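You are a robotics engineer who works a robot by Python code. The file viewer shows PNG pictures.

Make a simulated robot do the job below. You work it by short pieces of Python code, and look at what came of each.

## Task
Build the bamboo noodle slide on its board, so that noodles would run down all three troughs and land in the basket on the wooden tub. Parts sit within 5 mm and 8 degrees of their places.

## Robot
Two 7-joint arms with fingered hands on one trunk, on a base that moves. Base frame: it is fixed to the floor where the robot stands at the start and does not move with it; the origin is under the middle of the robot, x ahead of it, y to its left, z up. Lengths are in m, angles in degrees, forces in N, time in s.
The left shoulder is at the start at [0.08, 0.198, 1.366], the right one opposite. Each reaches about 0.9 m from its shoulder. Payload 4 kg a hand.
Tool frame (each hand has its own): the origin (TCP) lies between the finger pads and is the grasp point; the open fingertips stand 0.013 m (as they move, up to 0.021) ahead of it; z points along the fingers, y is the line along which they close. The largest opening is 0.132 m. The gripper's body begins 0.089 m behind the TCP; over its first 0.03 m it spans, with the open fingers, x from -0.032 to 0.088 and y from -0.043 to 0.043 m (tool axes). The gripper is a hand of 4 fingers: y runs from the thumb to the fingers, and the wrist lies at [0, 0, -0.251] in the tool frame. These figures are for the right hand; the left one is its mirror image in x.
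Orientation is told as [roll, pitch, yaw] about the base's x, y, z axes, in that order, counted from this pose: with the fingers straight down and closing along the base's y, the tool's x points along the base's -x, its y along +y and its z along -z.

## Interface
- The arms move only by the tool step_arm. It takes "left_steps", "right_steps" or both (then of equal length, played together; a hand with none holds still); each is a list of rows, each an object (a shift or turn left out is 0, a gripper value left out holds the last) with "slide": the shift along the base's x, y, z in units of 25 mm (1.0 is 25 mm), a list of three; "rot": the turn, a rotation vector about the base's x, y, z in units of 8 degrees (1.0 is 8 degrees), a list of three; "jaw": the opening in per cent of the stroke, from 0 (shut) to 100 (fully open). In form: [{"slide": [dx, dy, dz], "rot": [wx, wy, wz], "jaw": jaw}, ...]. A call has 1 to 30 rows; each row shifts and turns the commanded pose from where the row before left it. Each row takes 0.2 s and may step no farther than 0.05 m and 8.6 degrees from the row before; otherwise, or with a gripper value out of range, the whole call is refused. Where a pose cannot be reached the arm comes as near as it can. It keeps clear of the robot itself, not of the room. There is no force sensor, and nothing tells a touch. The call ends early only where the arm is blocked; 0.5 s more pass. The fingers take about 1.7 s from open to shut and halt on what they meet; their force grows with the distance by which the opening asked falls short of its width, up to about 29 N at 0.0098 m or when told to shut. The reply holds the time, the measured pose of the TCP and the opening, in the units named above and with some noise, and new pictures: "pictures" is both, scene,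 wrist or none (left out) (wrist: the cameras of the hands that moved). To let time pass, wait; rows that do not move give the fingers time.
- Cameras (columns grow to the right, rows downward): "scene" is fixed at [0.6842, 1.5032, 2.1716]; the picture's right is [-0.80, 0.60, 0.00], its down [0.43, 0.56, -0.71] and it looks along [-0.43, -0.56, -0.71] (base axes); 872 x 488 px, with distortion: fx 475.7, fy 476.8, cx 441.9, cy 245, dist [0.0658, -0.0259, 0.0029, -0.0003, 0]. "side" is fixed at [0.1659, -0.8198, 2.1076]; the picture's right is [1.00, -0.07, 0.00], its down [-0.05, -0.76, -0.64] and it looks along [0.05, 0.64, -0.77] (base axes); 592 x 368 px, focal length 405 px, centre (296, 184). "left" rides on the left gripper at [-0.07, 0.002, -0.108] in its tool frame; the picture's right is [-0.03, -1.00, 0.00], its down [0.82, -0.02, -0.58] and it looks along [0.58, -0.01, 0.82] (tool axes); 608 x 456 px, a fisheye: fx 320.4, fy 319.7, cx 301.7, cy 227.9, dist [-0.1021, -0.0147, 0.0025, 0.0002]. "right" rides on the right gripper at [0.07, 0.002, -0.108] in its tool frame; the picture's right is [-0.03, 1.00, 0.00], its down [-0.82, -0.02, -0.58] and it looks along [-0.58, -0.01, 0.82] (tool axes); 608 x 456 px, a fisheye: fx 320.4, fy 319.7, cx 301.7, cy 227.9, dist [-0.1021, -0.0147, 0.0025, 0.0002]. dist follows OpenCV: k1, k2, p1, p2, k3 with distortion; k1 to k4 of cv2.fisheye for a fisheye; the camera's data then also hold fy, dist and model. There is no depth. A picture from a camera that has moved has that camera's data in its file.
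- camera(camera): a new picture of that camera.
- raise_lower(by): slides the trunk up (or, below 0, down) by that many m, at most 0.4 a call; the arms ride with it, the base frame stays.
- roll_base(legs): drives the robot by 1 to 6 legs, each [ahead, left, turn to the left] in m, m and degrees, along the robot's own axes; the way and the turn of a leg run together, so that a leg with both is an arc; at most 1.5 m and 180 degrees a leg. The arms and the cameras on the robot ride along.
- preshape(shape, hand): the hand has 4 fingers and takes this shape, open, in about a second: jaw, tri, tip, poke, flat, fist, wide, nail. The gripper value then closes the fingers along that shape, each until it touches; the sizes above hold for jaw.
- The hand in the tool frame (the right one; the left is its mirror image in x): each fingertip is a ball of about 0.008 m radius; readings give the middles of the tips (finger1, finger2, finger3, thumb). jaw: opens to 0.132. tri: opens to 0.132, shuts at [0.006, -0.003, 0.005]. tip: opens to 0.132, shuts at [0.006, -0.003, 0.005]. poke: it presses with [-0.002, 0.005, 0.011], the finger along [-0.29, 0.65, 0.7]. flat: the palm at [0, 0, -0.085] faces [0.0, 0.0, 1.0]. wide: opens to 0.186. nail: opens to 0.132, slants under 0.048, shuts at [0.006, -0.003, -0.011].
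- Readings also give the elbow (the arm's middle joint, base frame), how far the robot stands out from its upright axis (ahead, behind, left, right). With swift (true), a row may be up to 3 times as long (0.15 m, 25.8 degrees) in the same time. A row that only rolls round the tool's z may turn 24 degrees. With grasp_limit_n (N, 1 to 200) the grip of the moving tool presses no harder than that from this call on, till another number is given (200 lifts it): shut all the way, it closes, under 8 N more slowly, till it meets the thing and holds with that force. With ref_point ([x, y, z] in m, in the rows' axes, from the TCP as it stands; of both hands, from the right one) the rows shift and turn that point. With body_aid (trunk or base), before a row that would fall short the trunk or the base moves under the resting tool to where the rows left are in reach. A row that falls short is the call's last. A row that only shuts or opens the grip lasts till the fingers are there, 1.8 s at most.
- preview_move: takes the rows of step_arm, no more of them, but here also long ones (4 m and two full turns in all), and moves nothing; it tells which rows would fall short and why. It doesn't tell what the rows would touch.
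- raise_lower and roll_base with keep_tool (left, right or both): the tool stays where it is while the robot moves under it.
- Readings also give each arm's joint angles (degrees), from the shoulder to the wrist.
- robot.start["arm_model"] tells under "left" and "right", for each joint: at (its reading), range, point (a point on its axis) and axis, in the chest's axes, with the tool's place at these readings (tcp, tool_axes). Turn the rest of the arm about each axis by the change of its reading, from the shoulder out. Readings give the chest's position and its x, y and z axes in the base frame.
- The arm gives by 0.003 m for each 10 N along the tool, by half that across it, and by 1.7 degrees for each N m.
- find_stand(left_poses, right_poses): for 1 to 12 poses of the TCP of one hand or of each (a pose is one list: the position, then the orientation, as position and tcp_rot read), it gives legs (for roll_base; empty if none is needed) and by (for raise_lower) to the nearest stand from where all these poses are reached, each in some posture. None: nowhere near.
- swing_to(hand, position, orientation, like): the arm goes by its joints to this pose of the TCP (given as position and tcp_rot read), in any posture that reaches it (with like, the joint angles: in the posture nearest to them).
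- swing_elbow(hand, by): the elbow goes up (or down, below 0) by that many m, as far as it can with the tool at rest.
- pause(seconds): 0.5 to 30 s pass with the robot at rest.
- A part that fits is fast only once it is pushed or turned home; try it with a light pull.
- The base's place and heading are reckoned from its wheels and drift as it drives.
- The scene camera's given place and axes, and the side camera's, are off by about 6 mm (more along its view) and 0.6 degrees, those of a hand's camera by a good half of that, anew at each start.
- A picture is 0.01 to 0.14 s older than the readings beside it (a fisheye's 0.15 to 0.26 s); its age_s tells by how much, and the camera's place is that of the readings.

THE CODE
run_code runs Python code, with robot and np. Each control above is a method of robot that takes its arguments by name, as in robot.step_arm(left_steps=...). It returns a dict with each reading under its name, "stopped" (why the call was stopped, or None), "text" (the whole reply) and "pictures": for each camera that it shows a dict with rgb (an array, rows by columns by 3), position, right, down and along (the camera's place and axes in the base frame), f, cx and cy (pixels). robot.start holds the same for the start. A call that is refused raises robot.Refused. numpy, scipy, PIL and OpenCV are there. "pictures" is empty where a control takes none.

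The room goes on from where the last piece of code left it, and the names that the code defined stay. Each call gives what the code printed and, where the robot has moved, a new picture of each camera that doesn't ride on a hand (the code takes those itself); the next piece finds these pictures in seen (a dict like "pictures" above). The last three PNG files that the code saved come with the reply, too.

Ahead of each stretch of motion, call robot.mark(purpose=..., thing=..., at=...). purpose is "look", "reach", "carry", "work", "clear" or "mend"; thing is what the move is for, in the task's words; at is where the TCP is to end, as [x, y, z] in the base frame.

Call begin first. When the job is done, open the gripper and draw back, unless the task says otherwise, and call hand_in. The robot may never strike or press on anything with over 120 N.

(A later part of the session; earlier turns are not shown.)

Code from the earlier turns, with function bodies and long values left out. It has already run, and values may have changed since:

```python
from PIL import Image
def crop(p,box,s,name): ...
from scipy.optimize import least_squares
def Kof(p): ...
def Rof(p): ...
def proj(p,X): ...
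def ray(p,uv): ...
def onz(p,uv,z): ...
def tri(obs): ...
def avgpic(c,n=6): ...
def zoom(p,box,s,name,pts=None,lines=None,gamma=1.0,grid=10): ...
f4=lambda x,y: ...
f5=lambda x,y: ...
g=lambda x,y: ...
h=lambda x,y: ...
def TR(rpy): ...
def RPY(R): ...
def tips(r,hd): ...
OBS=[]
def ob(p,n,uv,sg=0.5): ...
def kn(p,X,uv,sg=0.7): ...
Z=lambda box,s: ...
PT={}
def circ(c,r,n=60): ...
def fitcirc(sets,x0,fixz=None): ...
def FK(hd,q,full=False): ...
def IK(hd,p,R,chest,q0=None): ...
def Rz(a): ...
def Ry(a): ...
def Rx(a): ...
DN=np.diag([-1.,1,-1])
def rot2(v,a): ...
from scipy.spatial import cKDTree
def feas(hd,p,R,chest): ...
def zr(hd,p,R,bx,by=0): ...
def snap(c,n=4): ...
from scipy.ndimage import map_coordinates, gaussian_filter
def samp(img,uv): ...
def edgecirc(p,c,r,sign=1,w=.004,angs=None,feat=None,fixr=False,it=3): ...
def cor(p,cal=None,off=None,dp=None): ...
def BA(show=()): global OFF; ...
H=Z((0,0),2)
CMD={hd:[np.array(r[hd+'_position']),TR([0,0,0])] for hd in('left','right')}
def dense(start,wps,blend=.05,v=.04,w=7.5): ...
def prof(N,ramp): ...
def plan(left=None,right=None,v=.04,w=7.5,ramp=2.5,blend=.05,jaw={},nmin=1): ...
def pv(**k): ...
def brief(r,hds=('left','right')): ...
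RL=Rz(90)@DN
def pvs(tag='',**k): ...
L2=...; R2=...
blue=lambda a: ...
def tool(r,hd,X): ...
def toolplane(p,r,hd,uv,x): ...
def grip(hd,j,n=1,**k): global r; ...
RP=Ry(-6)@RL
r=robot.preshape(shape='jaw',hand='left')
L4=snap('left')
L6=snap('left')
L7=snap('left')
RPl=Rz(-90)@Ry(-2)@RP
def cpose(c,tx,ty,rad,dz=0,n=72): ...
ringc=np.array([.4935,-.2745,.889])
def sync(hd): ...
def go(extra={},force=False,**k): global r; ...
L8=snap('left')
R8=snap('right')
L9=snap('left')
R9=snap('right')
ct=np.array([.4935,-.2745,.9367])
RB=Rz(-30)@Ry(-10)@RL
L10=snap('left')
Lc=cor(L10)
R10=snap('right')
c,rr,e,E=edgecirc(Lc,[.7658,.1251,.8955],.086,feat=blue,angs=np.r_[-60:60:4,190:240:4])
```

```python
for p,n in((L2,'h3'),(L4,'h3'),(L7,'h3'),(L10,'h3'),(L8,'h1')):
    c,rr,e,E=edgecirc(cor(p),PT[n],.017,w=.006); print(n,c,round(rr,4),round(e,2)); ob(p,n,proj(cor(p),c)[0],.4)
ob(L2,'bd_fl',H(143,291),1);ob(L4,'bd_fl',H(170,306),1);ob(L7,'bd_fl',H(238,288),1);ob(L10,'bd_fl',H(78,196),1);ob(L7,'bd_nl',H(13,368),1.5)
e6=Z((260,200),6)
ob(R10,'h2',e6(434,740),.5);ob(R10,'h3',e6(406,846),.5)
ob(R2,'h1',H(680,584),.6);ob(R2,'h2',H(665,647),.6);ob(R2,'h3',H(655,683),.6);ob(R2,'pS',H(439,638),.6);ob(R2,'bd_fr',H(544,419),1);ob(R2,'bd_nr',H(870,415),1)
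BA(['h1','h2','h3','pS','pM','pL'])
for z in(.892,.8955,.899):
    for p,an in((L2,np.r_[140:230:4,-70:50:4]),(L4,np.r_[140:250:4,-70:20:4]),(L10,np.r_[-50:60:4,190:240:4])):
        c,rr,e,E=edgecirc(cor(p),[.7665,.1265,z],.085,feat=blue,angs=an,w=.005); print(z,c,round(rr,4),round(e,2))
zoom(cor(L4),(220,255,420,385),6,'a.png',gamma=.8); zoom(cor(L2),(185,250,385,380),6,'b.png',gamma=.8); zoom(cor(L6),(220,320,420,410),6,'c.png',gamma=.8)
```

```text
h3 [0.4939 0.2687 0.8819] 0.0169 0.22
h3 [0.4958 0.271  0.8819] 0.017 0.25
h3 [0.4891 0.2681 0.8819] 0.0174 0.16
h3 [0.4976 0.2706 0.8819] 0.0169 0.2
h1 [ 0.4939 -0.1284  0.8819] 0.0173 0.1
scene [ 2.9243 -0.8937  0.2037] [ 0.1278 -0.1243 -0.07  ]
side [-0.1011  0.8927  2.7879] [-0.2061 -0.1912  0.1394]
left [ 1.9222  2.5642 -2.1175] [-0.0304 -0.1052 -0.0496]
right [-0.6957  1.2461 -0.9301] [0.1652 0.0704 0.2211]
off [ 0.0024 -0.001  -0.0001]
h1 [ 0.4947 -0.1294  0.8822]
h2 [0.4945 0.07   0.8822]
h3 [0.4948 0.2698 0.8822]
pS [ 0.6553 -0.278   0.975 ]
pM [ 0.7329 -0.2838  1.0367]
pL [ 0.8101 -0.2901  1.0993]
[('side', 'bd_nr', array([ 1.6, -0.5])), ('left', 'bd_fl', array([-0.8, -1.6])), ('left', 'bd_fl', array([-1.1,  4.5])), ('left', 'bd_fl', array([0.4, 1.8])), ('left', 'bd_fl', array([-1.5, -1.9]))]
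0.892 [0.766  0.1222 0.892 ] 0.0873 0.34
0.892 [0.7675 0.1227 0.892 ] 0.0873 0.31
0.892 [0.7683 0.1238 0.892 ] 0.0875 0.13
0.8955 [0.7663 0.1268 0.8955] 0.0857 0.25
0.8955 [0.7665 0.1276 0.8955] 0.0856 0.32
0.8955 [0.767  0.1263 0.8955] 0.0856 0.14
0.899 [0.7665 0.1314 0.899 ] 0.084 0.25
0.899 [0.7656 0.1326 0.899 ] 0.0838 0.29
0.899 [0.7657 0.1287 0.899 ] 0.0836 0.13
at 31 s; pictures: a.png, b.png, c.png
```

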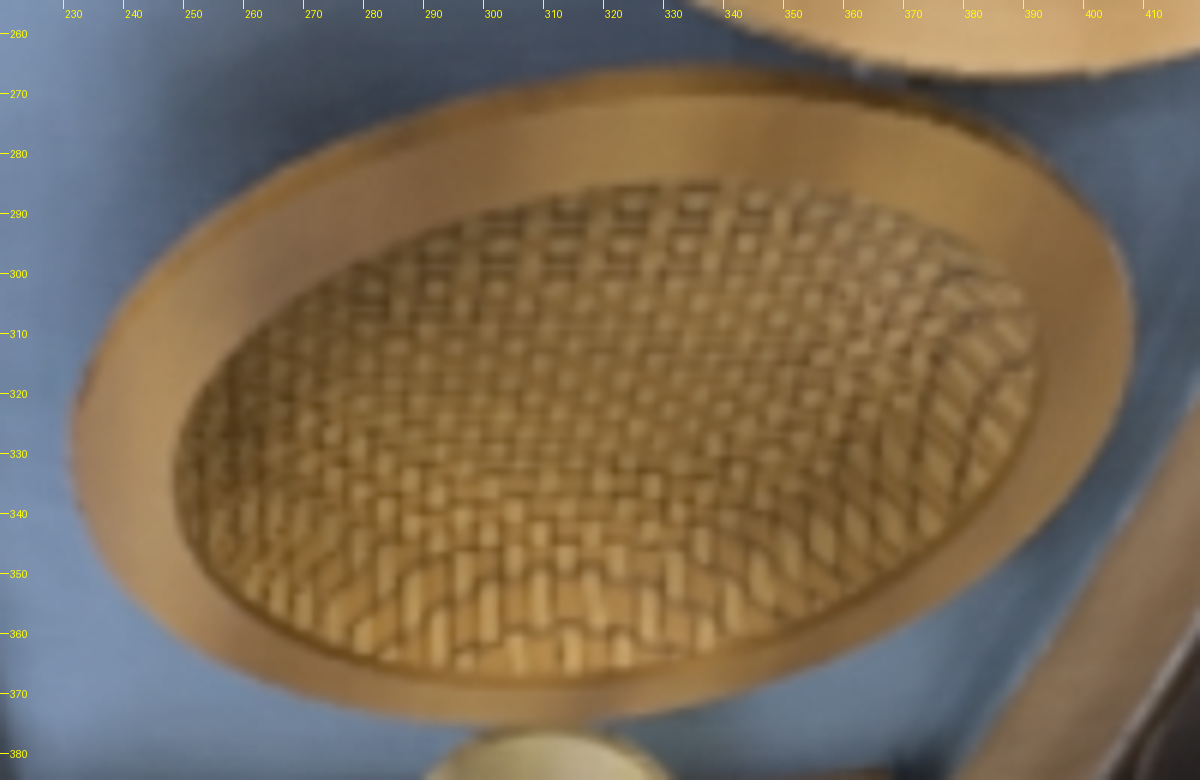

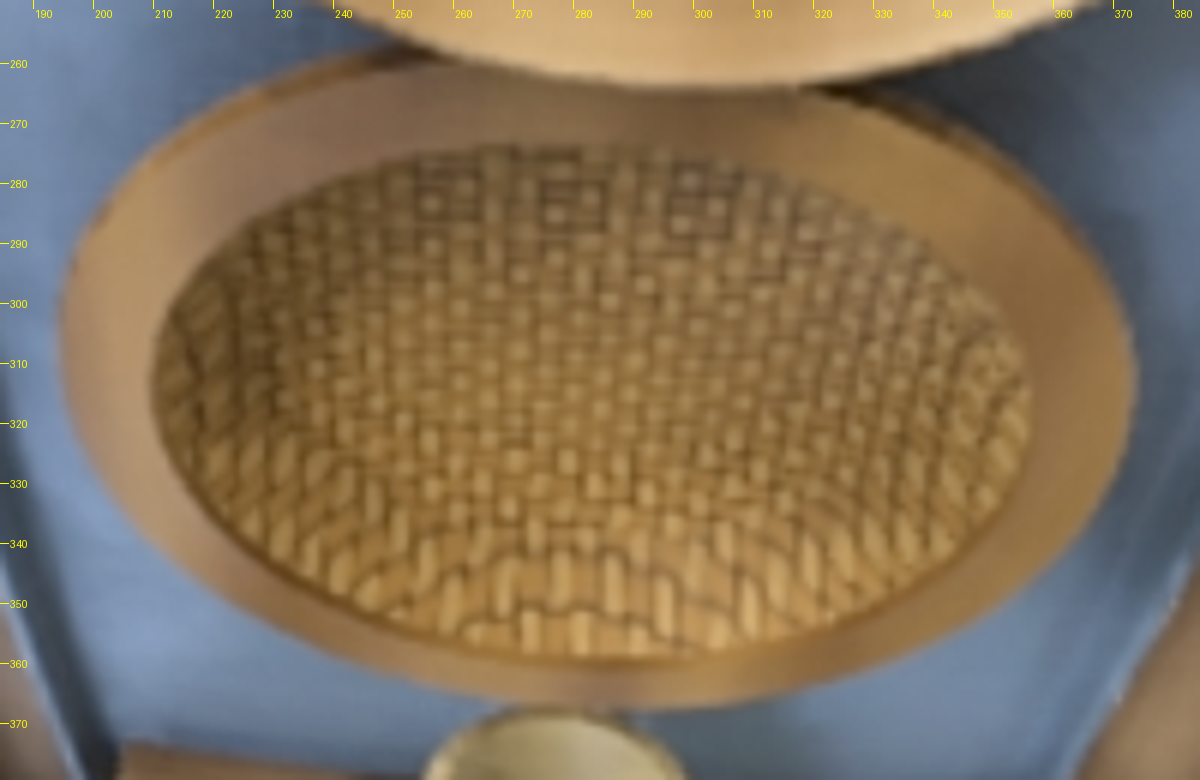

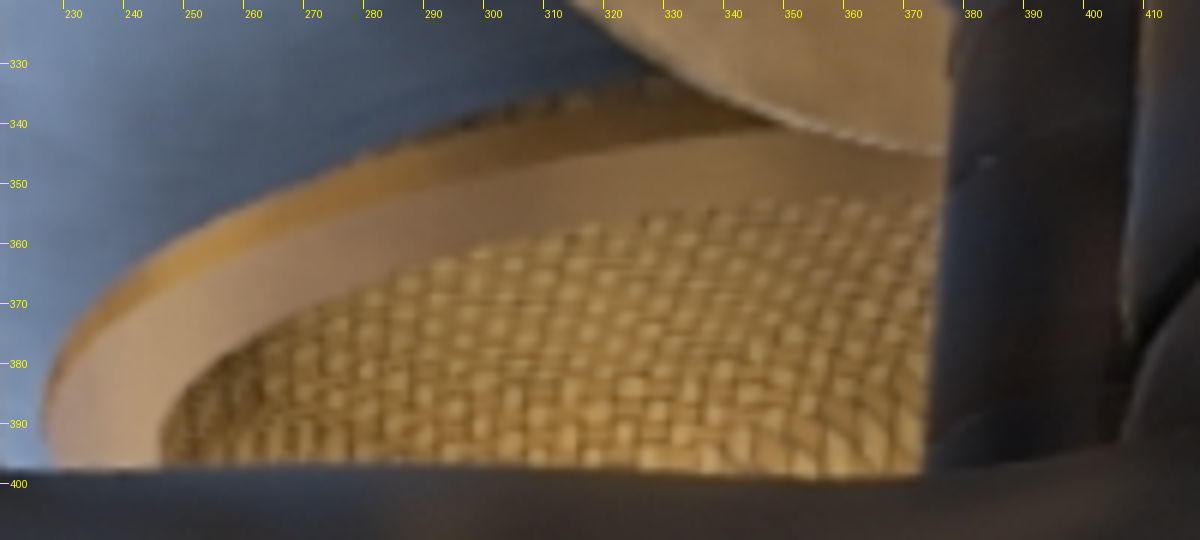

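```python
OBS[:]=[o for o in OBS if o[0] is not L7]
BA(['h1','h2','h3','pS','pM','pL'])
bc=np.array([.7668,.1265]); gp=np.r_[bc-.0754*np.array([.866,-.5])-.001*np.array([.866,-.5]),.8968]+[.0007,-.0005,0]
robot.mark(purpose='reach',thing='basket',at=list(gp))
go(left=[(gp,RB)],v=.014,ramp=2)
grip('left',0,grasp_limit_n=16)
L11=snap('left');Lc=cor(L11)
zoom(Lc,(0,0,608,456),2,'a.png',lines=[circ([.7668,.1265,.895],.0856),circ([.7668,.1265,.895],.0693)],grid=50,gamma=.8)
```

```text
scene [ 2.6949 -0.5812 -1.7473] [ 0.1405 -0.151  -0.0943]
side [-0.356   1.1766  2.3266] [-0.2326 -0.2072  0.1093]
left [ 1.9875  2.5688 -2.3855] [-0.0371 -0.0449 -0.047 ]
right [-0.5934  1.2436 -0.8967] [0.1583 0.0908 0.1864]
off [ 0.0024 -0.0008 -0.    ]
h1 [ 0.4948 -0.1292  0.882 ]
h2 [0.4947 0.0703 0.882 ]
h3 [0.4952 0.2706 0.882 ]
pS [ 0.6554 -0.278   0.9748]
pM [ 0.7331 -0.2839  1.0366]
pL [ 0.8103 -0.2902  1.0992]
[('side', 'bd_nr', array([ 1.6, -0.5])), ('left', 'bd_fl', array([-0.5,  6.3]))]
t 32.4 stopped None chest [0.1197, -0.0009, 1.362]
left [0.7005, 0.1638, 0.8961] [-10.2, -0.3, 59.9] err mm [-0.8 -0.4 -0.7] gap 0.048 q [-1.4, 2.2, 45.8, 55.5, 146.2, 115.6, -66.4] elbow [0.3517, 0.1927, 1.1051]
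rows 5 pitch [0.0024, -0.0013]
t 34.3 stopped None chest [0.1197, -0.001, 1.362]
left [0.7008, 0.1638, 0.8964] [-10.4, -0.3, 60.0] err mm [-0.5 -0.4 -0.4] gap 0.0132 q [-1.4, 2.1, 45.9, 55.6, 146.3, 115.6, -66.4] elbow [0.3517, 0.1927, 1.1051]
[[-0.0182  0.0174  0.0056]
 [ 0.0184  0.0166  0.0048]
 [ 0.0179 -0.0117  0.0032]
 [-0.0178 -0.0111  0.0054]]
at 34 s; pictures: scene, side, a.png
```

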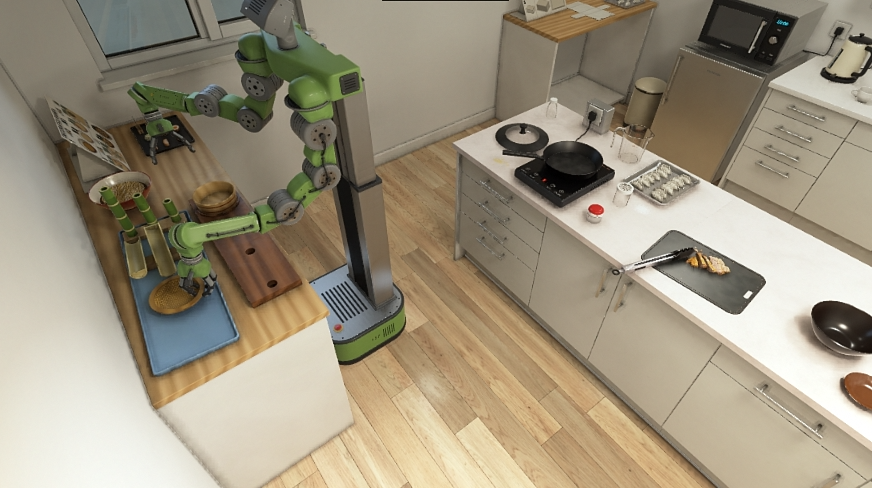

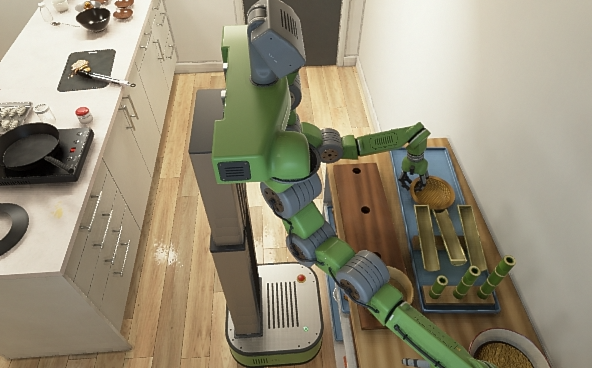

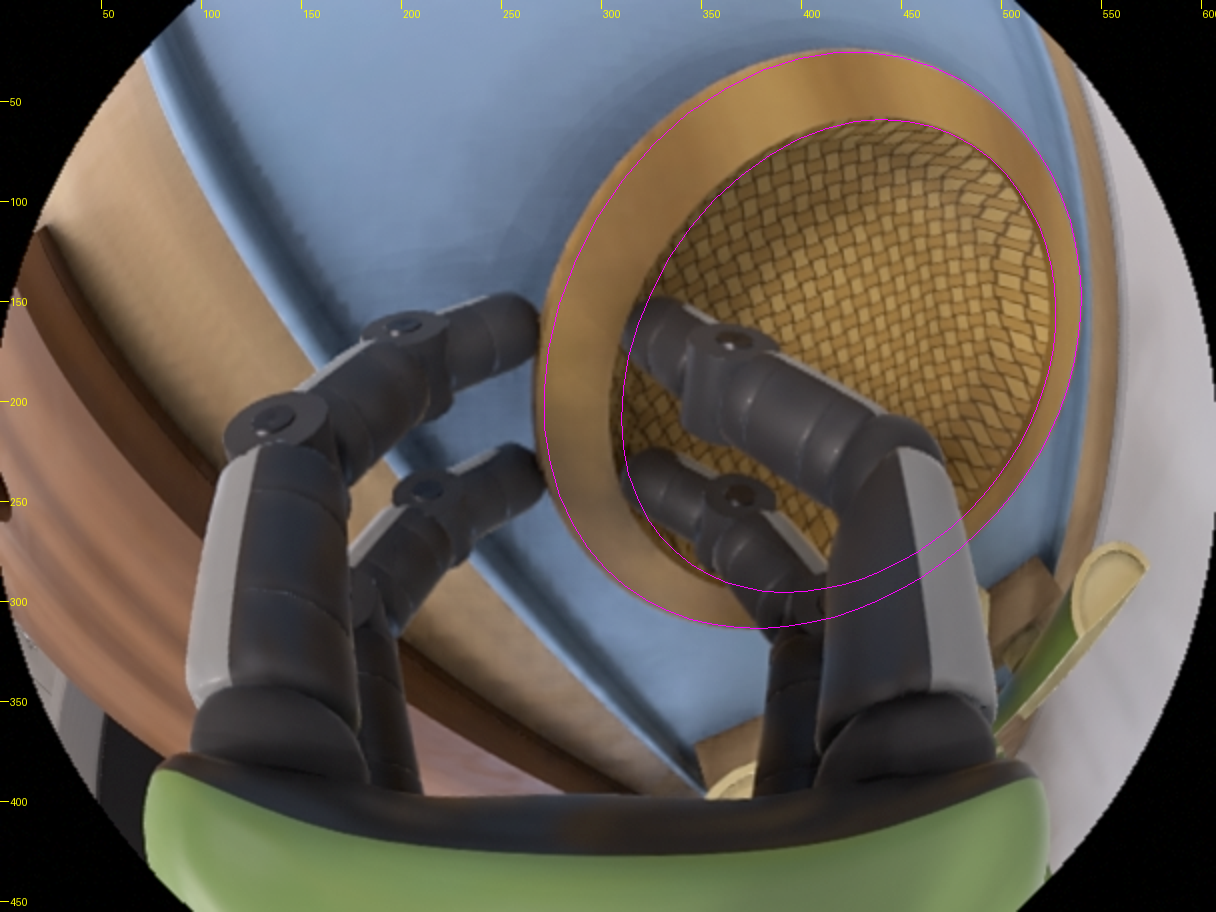

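```python
robot.mark(purpose='carry',thing='basket',at=[.495,-.197,.944])
go(left=[([.700,.172,.945],RB),([.67,.175,.98],RB)],v=.022,blend=.025)
L12=snap('left');Lc=cor(L12)
a=np.abs(L12['rgb'].astype(int)-L11['rgb']).sum(2)
Image.fromarray(np.hstack([L11['rgb'],L12['rgb']])).resize((1824,684)).save('a.png')
```

```text
t 36.0 stopped None chest [0.1195, -0.0009, 1.362]
left [0.6697, 0.1738, 0.9813] [-10.5, -0.4, 60.0] err mm [-0.3 -1.2  1.3] gap 0.0136 q [0.0, -7.0, 62.4, 60.1, 134.9, 134.7, -78.4] elbow [0.3352, 0.201, 1.1279]
rows 7 pitch [0.0022, -0.0013]
at 36 s; pictures: scene, side, a.png
```

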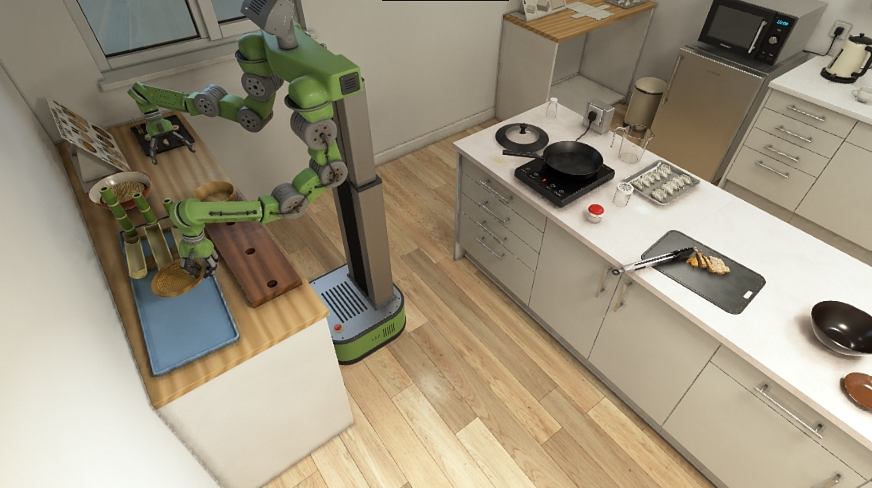

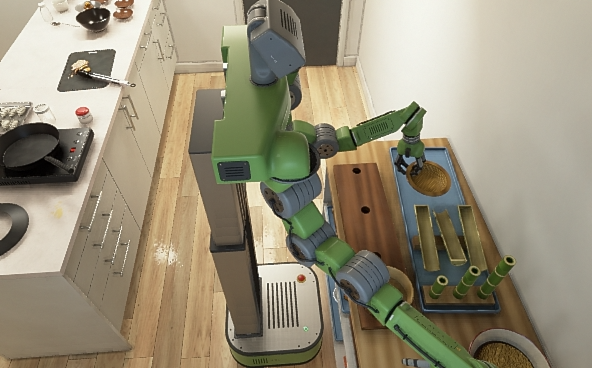

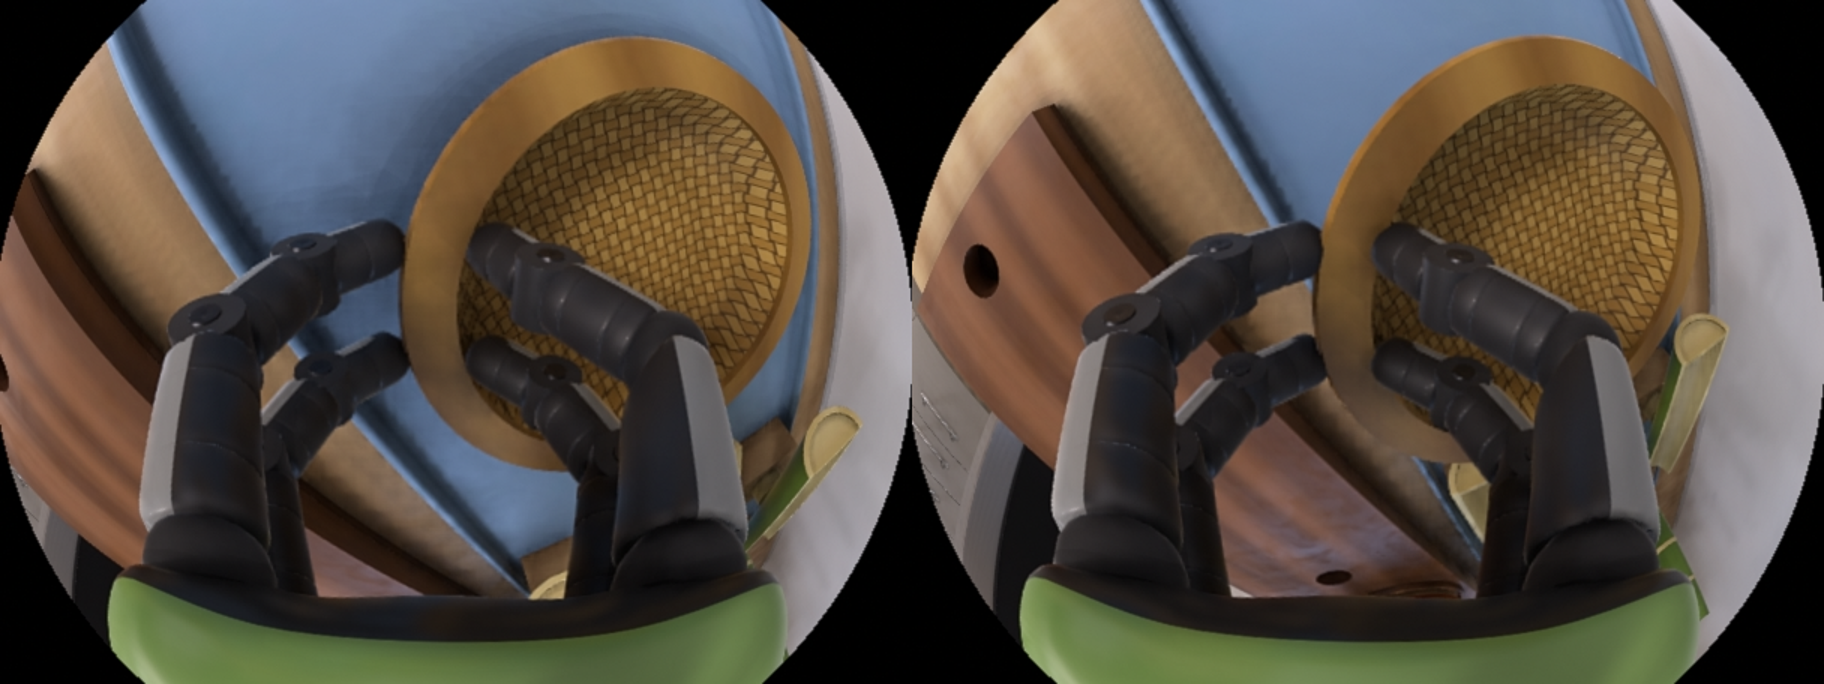

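```python
def edgepts(p,X,Nrm,w,feat,sign=1):
    img=gaussian_filter(feat(p['rgb'].astype(float)),.6); out=[]
    for x,n in zip(X,Nrm):
        uv=proj(p,x+np.outer(np.linspace(-w,w,61),n))
        if (uv<1).any() or (uv[:,0]>606).any() or (uv[:,1]>454).any(): continue
        d=gaussian_filter(np.gradient(samp(img,uv))*sign,2); i=np.argmax(d)
        if 1<i<59: out.append(uv[i])
    return np.array(out)
def toolcam(p,r,hd):
    q=dict(p); T=TR(r[hd+'_tcp_rot']); mt={'left':([-.07,.002,-.108],),'right':([.07,.002,-.108],)}[hd][0]
    return q
def fit3(p,uv,c0,n0,rad):
    d=ray(p,uv); o=p['position']
    def res(x):
        n=np.array([x[3],x[4],1.]);n/=np.linalg.norm(n); t=((x[:3]-o)@n)/(d@n); P=o+d*t[:,None]
        return np.linalg.norm(P-x[:3],axis=1)-rad
    s_=least_squares(res,np.r_[c0,n0[:2]],loss='cauchy',f_scale=.0005,x_scale=.01); n=np.r_[s_.x[3:],1]; return s_.x[:3],n/np.linalg.norm(n),np.median(np.abs(s_.fun))*1000
def c3d(c,n,rad,ang=None):
    t=np.radians(np.arange(0,361,5) if ang is None else ang); u=np.cross([0,1,0],n);u/=np.linalg.norm(u);v=np.cross(n,u); N=np.outer(np.cos(t),u)+np.outer(np.sin(t),v); return c+rad*N,N
def basketpose(L,c,n,ang):
    p=cor(L)
    for w in(.01,.005,.003):
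        X,N=c3d(c,n,.0856,ang); uv=edgepts(p,X,N,w,blue); c,n,e=fit3(p,uv,c,n,.0856)
    return c,n,e,uv
K=lambda x,y:((x-912)/1.5-.33,y/1.5-.33)
uv=np.array([K(*q) for q in[(1322,240),(1350,170),(1400,105),(1470,55),(1545,37),(1620,55),(1675,110),(1700,200),(1690,290),(1650,360),(1450,460),(1390,445),(1345,405),(1317,320)]])
c,n,e=fit3(Lc,uv,np.array([.733,.137,.975]),np.array([.06,-.03,1]),.0856); print(c,n,np.degrees(np.arccos(n[2])),e, c-r['left_position'])
zoom(Lc,(240,0,560,320),3,'a.png',lines=[c3d(c,n,.0856)[0],c3d(c,n,.0693)[0]],grid=20,gamma=.8)
```

```text
[0.734  0.141  0.9727] [ 0.0538 -0.0615  0.9967] 4.685091620765271 0.18407428232296297 [ 0.0643 -0.0328 -0.0086]
at 36 s; pictures: a.png
```

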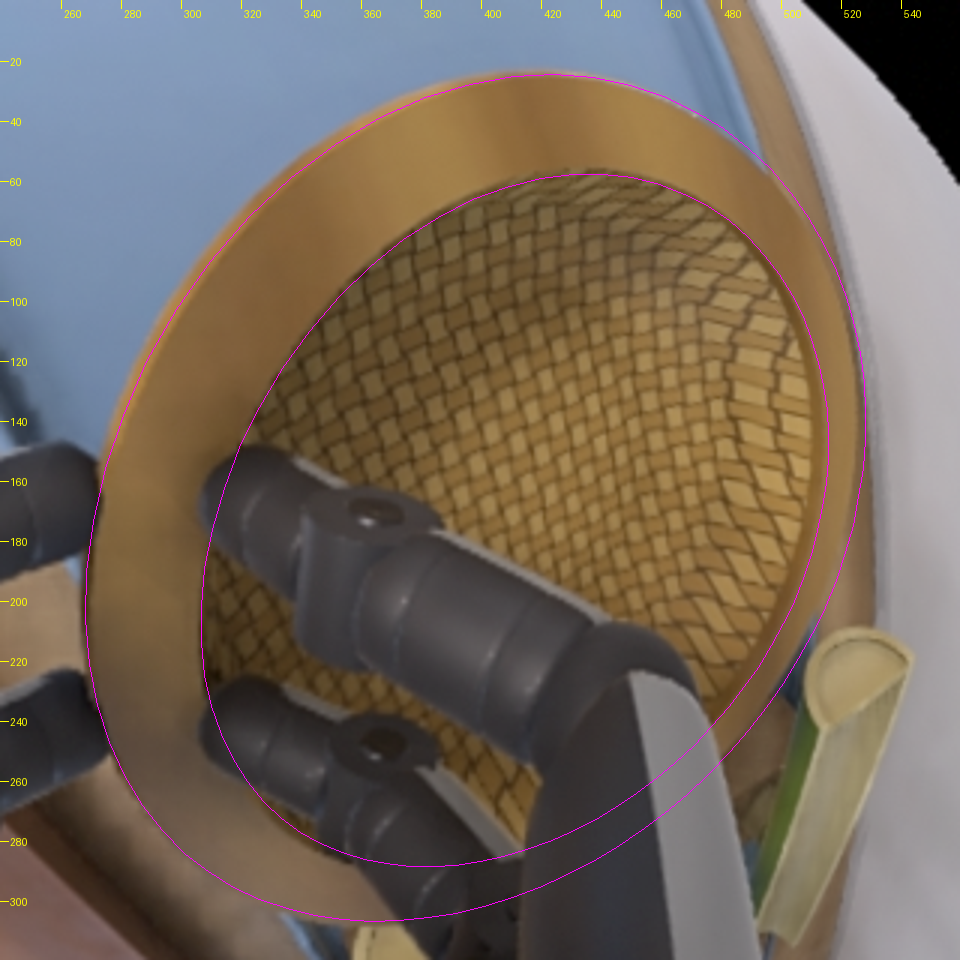

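```python
RBl=Rz(-90)@Ry(-15)@RL
go(left=[([.555,.12,1.0],Rz(-62)@Ry(-14)@RL),([.505,-.05,1.0],Rz(-84)@Ry(-15)@RL),([.496,-.20,.985],RBl)],v=.038,w=6.5,blend=.08)
L13=snap('left');Lc=cor(L13);R13=snap('right')
Image.fromarray(np.hstack([L12['rgb'],L13['rgb']])).resize((1824,684)).save('a.png')
cb=np.array(r['left_position'])+[.0035,-.0725,-.002]
zoom(cor(R13),(260,200,440,370),6,'b.png',lines=[circ(ct,.08),circ(cb,.0856)],gamma=.7)
zoom(Lc,(240,0,560,320),3,'c.png',lines=[circ(cb,.0856),circ(ct,.08)],grid=20,gamma=.8)
```

```text
t 39.6 stopped None chest [0.1208, -0.0022, 1.362]
left [0.4931, -0.1988, 0.984] [-15.0, -0.1, -0.1] err mm [-2.9  1.2 -1. ] gap 0.0137 q [-48.5, -3.2, 59.2, 59.4, 142.7, 130.4, -85.6] elbow [0.2977, 0.0849, 1.1288]
rows 16 pitch [0.002, -0.0022]
at 40 s; pictures: scene, side, a.png, b.png, c.png
```

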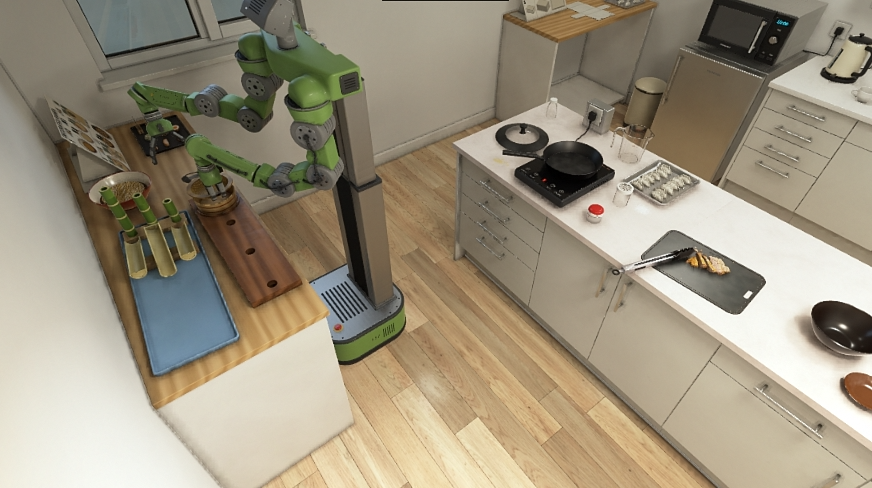

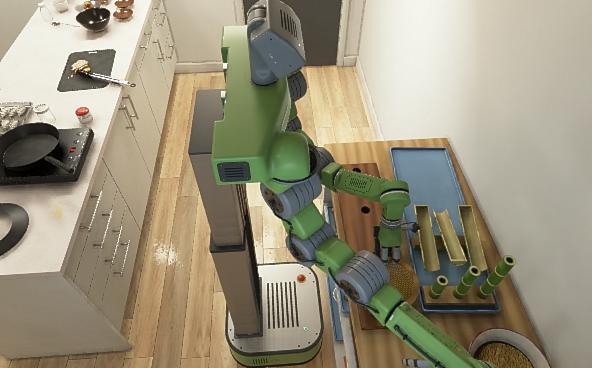

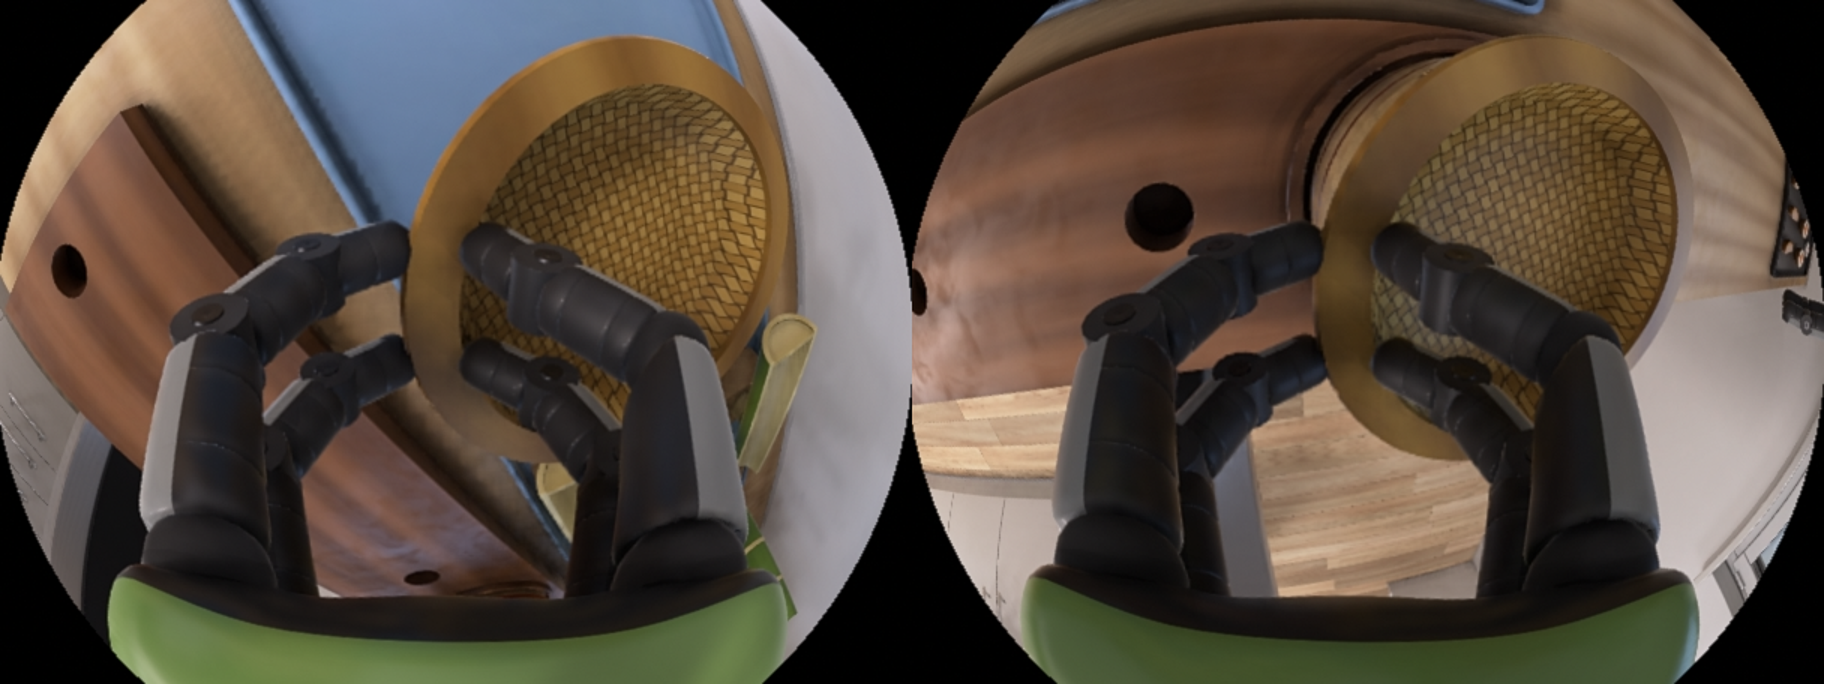

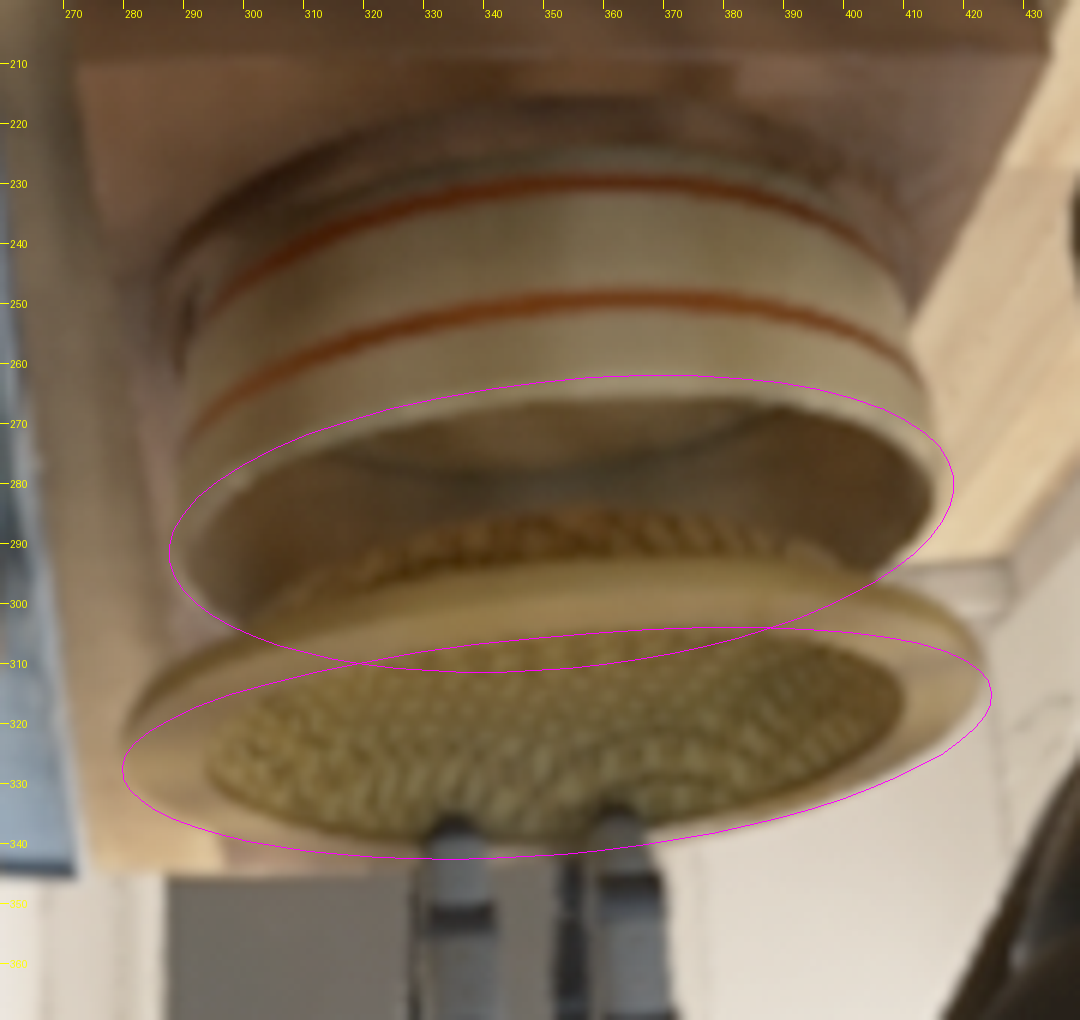

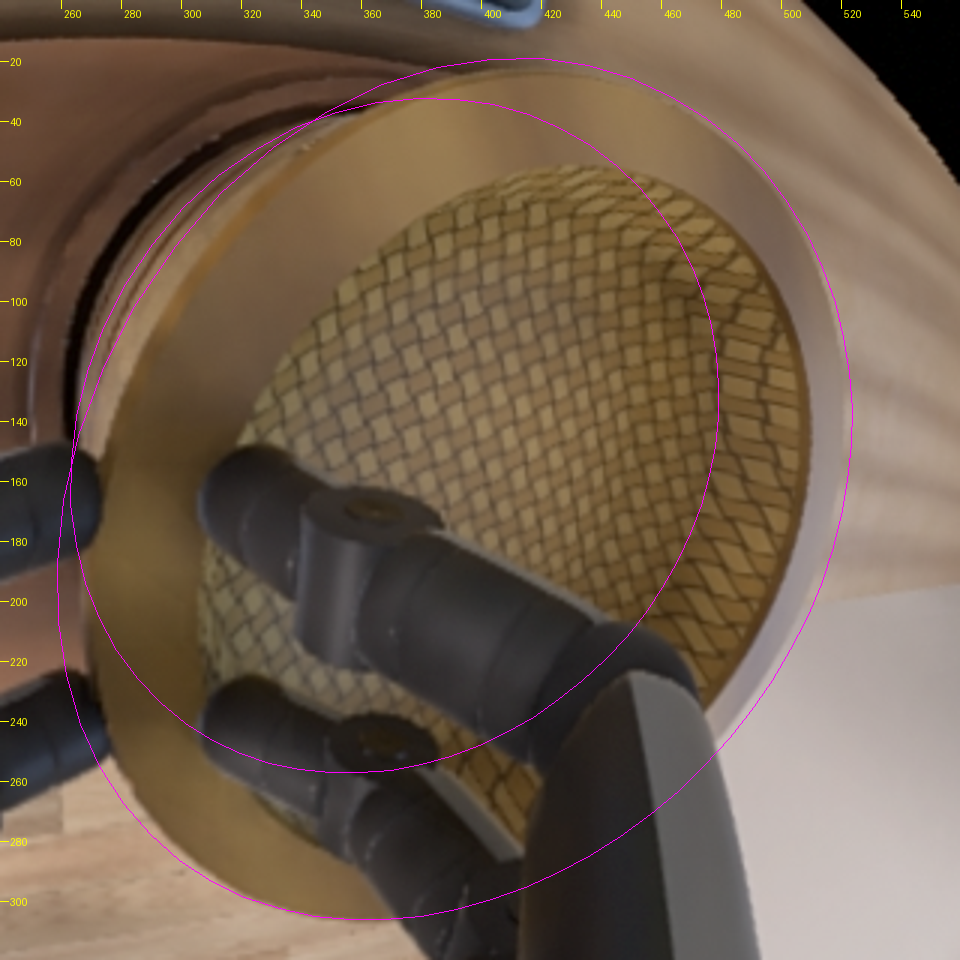

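```python
def fit3m(sets,c0,n0):
    def res(x):
        n=np.array([x[3],x[4],1.]);n/=np.linalg.norm(n); o_=[]
        for p,uv,rad in sets:
            U=proj(p,c3d(x[:3],n,rad,np.arange(0,360,.25))[0]); o_+=list(cKDTree(U).query(np.array(uv))[0])
        return np.array(o_)
    s_=least_squares(res,np.r_[c0,n0[:2]],x_scale=.01,diff_step=None,method='trf'); n=np.r_[s_.x[3:],1]; return s_.x[:3],n/np.linalg.norm(n),np.mean(np.abs(s_.fun))
k3=Z((240,0),3); Rc=cor(R13)
li=[k3(*q) for q in[(198,600),(250,410),(350,280),(470,195),(590,165),(700,205),(780,295),(812,420),(790,570),(715,700),(300,832)]]
lo=[k3(*q) for q in[(82,600),(112,760),(200,870),(350,920),(740,720),(830,530),(835,330),(750,170),(560,72)]]
ri=[e6(*q) for q in[(205,765),(290,700),(450,655),(620,633),(780,630),(880,660),(905,700),(850,765),(700,822),(540,843),(330,832)]]
c,n,e=fit3m([(Lc,li,.0693),(Lc,lo,.0856),(Rc,ri,.0693)],cb,np.array([0,-.05,1])); print(c,n,e,c-r['left_position'])
print('tub',fitcirc([(cor(R10),[e6(*q) for q in[(174,560),(230,490),(400,415),(560,385),(690,378),(850,405),(935,450),(952,495),(915,560),(800,625),(500,675),(300,655)]])],[.4945,-.275,.937,.08],fixz=.937))
print('h1 by left',edgecirc(Lc,PT['h1'],.017,w=.005)[:3])
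```

```text
[ 0.4951 -0.2745  0.9809] [-0.0027 -0.0358  0.9994] 0.7396047459413588 [ 0.002  -0.0757 -0.0031]
tub (array([ 0.4916, -0.2702,  0.937 ,  0.0807]), 0.9910276001041927)
h1 by left (array([ 0.4945, -0.1315,  0.882 ]), np.float64(0.017338616092655603), 0.14239201423406345)
at 40 s; pictures: none, as the robot has not moved
```

```python
RBl2=Rz(-90)@Ry(-16.5)@RL
go(left=[([.495,-.20,.944],RBl2)],v=.011,ramp=2)
L14=snap('left');Lc=cor(L14);R14=snap('right')
cb=np.array([.4948,-.2745,.942])
zoom(cor(R14),(260,200,440,370),6,'b.png',lines=[circ(cb,.0856),circ(cb,.0693)],gamma=.7)
zoom(Lc,(240,0,560,320),3,'c.png',lines=[circ(cb,.0856),circ(cb,.0693)],grid=20,gamma=.8)
```

```text
t 41.2 stopped None chest [0.1208, -0.0018, 1.362]
left [0.4933, -0.2004, 0.9448] [-16.9, -0.3, 0.0] err mm [-1.7 -0.4  0.8] gap 0.0137 q [-47.9, -4.1, 52.9, 62.2, 149.8, 120.9, -80.9] elbow [0.293, 0.0963, 1.1114]
rows 6 pitch [0.0019, -0.002]
at 41 s; pictures: scene, side, b.png, c.png
```

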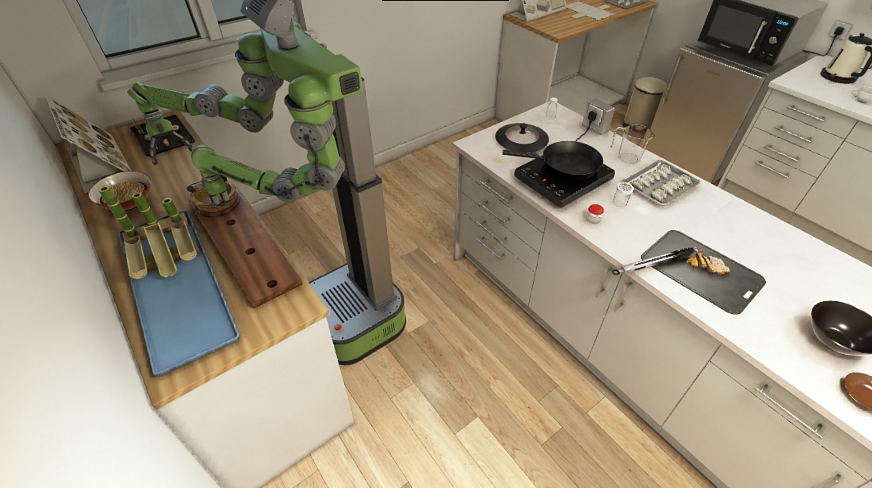

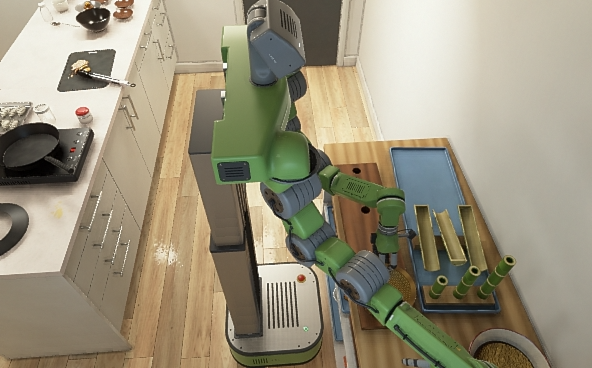

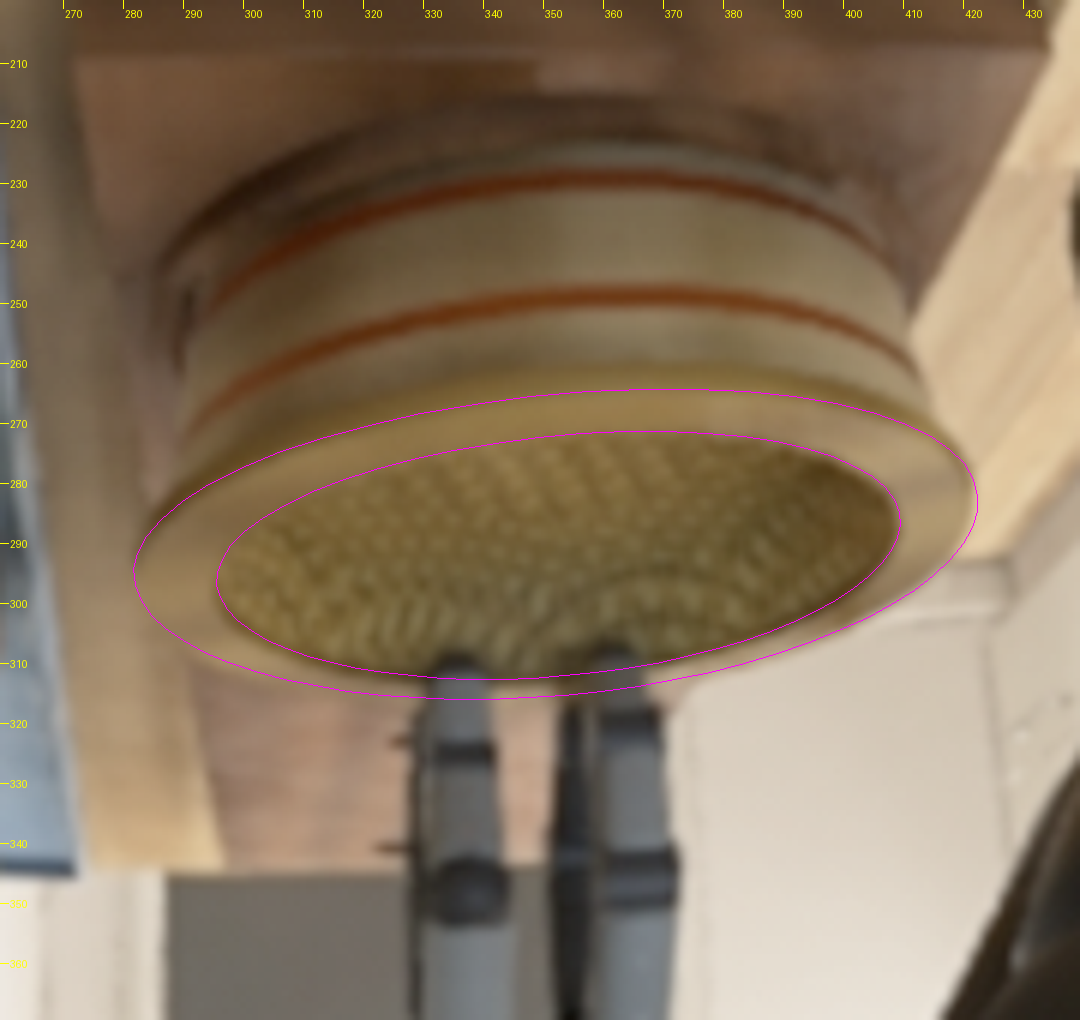

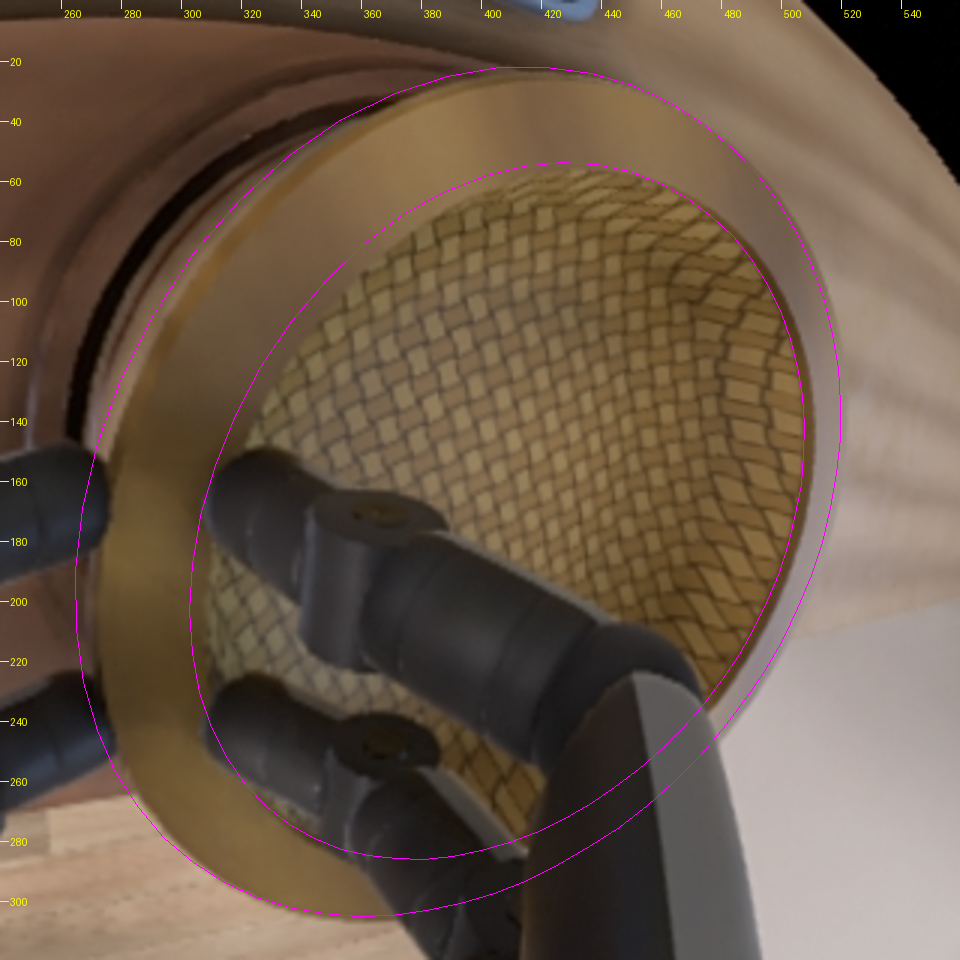

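```python
robot.mark(purpose='clear',thing='basket',at=[.495,-.20,1.0])
grip('left',38)
z0=r['chest position'][2]
r=robot.raise_lower(by=0.06); print(r['text'])
for hd in CMD: CMD[hd][0]=CMD[hd][0]+[0,0,r['chest position'][2]-z0]
brief(r)
RO=Rz(-12)@Rx(-25)@RL
LW=[([.53,-.08,1.03],Rz(-70)@Ry(-12)@RL),([.63,.22,1.04],Rz(-25)@Rx(-10)@RL,.12),([.60,.44,1.04],RO)]
RW=[([.63,-.42,1.06],Rz(45)@DN,.08),([.655,-.278,1.05],DN,.03),([.655,-.278,1.02],DN)]
pvs(left=LW,right=RW,blend=.08)
```

```text
t 42.6 stopped None chest [0.1208, -0.002, 1.362]
left [0.4934, -0.2003, 0.9447] [-16.8, -0.4, 0.0] err mm [-1.6 -0.3  0.7] gap 0.0497 q [-47.9, -4.1, 52.9, 62.2, 149.6, 121.0, -81.0] elbow [0.293, 0.0963, 1.1114]
[[-0.0179  0.0332  0.0054]
 [ 0.0177  0.0323  0.0048]
 [ 0.0178 -0.0336  0.0048]
 [-0.0179 -0.0322  0.0052]]
time_s: 43.9
left_position: [0.4924, -0.2001, 1.0041]
left_tcp_rot: [-16.8, -0.4, 0.0]
left_finger_gap: 0.0499
left_shape: jaw
left_fingertips: [[-0.0179, 0.0332, 0.0054], [0.0177, 0.0323, 0.0048], [0.0178, -0.0336, 0.0048], [-0.0184, -0.0333, 0.0054]]
left_joint angles: [-47.9, -4.4, 52.9, 61.9, 150.0, 120.4, -80.7]
left_elbow: [0.2903, 0.0985, 1.1725]
right_position: [0.5497, -0.5308, 1.06]
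right_tcp_rot: [0.1, -21.9, 90.0]
right_finger_gap: 0.1318
right_shape: jaw
right_fingertips: [[0.0181, 0.0733, 0.0056], [-0.0177, 0.0745, 0.0056], [-0.0178, -0.0739, 0.0047], [0.0183, -0.0741, 0.0045]]
right_joint angles: [50.5, 26.5, 63.3, 4.1, 138.4, 143.0, -103.6]
right_elbow: [0.3495, -0.385, 1.3107]
trunk travel left (down, up): [-0.834, 0.006]
robot x, y, heading: [0.1141, -0.0048, -0.1]
stands out: [0.515, 0.275, 0.29, 0.678]
chest position: [0.1218, -0.0032, 1.4249]
chest axes: [[1.0, 0.0002, -0.002], [-0.0002, 1.0, 0.0022], [0.002, -0.0022, 1.0]]
t 43.9 stopped None chest [0.1218, -0.0032, 1.4249]
left [0.4924, -0.2001, 1.0041] [-16.8, -0.4, 0.0] err mm [-2.6 -0.1 -2.8] gap 0.0499 q [-47.9, -4.4, 52.9, 61.9, 150.0, 120.4, -80.7] elbow [0.2903, 0.0985, 1.1725]
right [0.5497, -0.5308, 1.06] [0.1, -21.9, 90.0] err mm [-0.3 -0.8 -2.9] gap 0.1318 q [50.5, 26.5, 63.3, 4.1, 138.4, 143.0, -103.6] elbow [0.3495, -0.385, 1.3107]
 rows 19 ['every row is in reach']
at 44 s; pictures: scene, side
```

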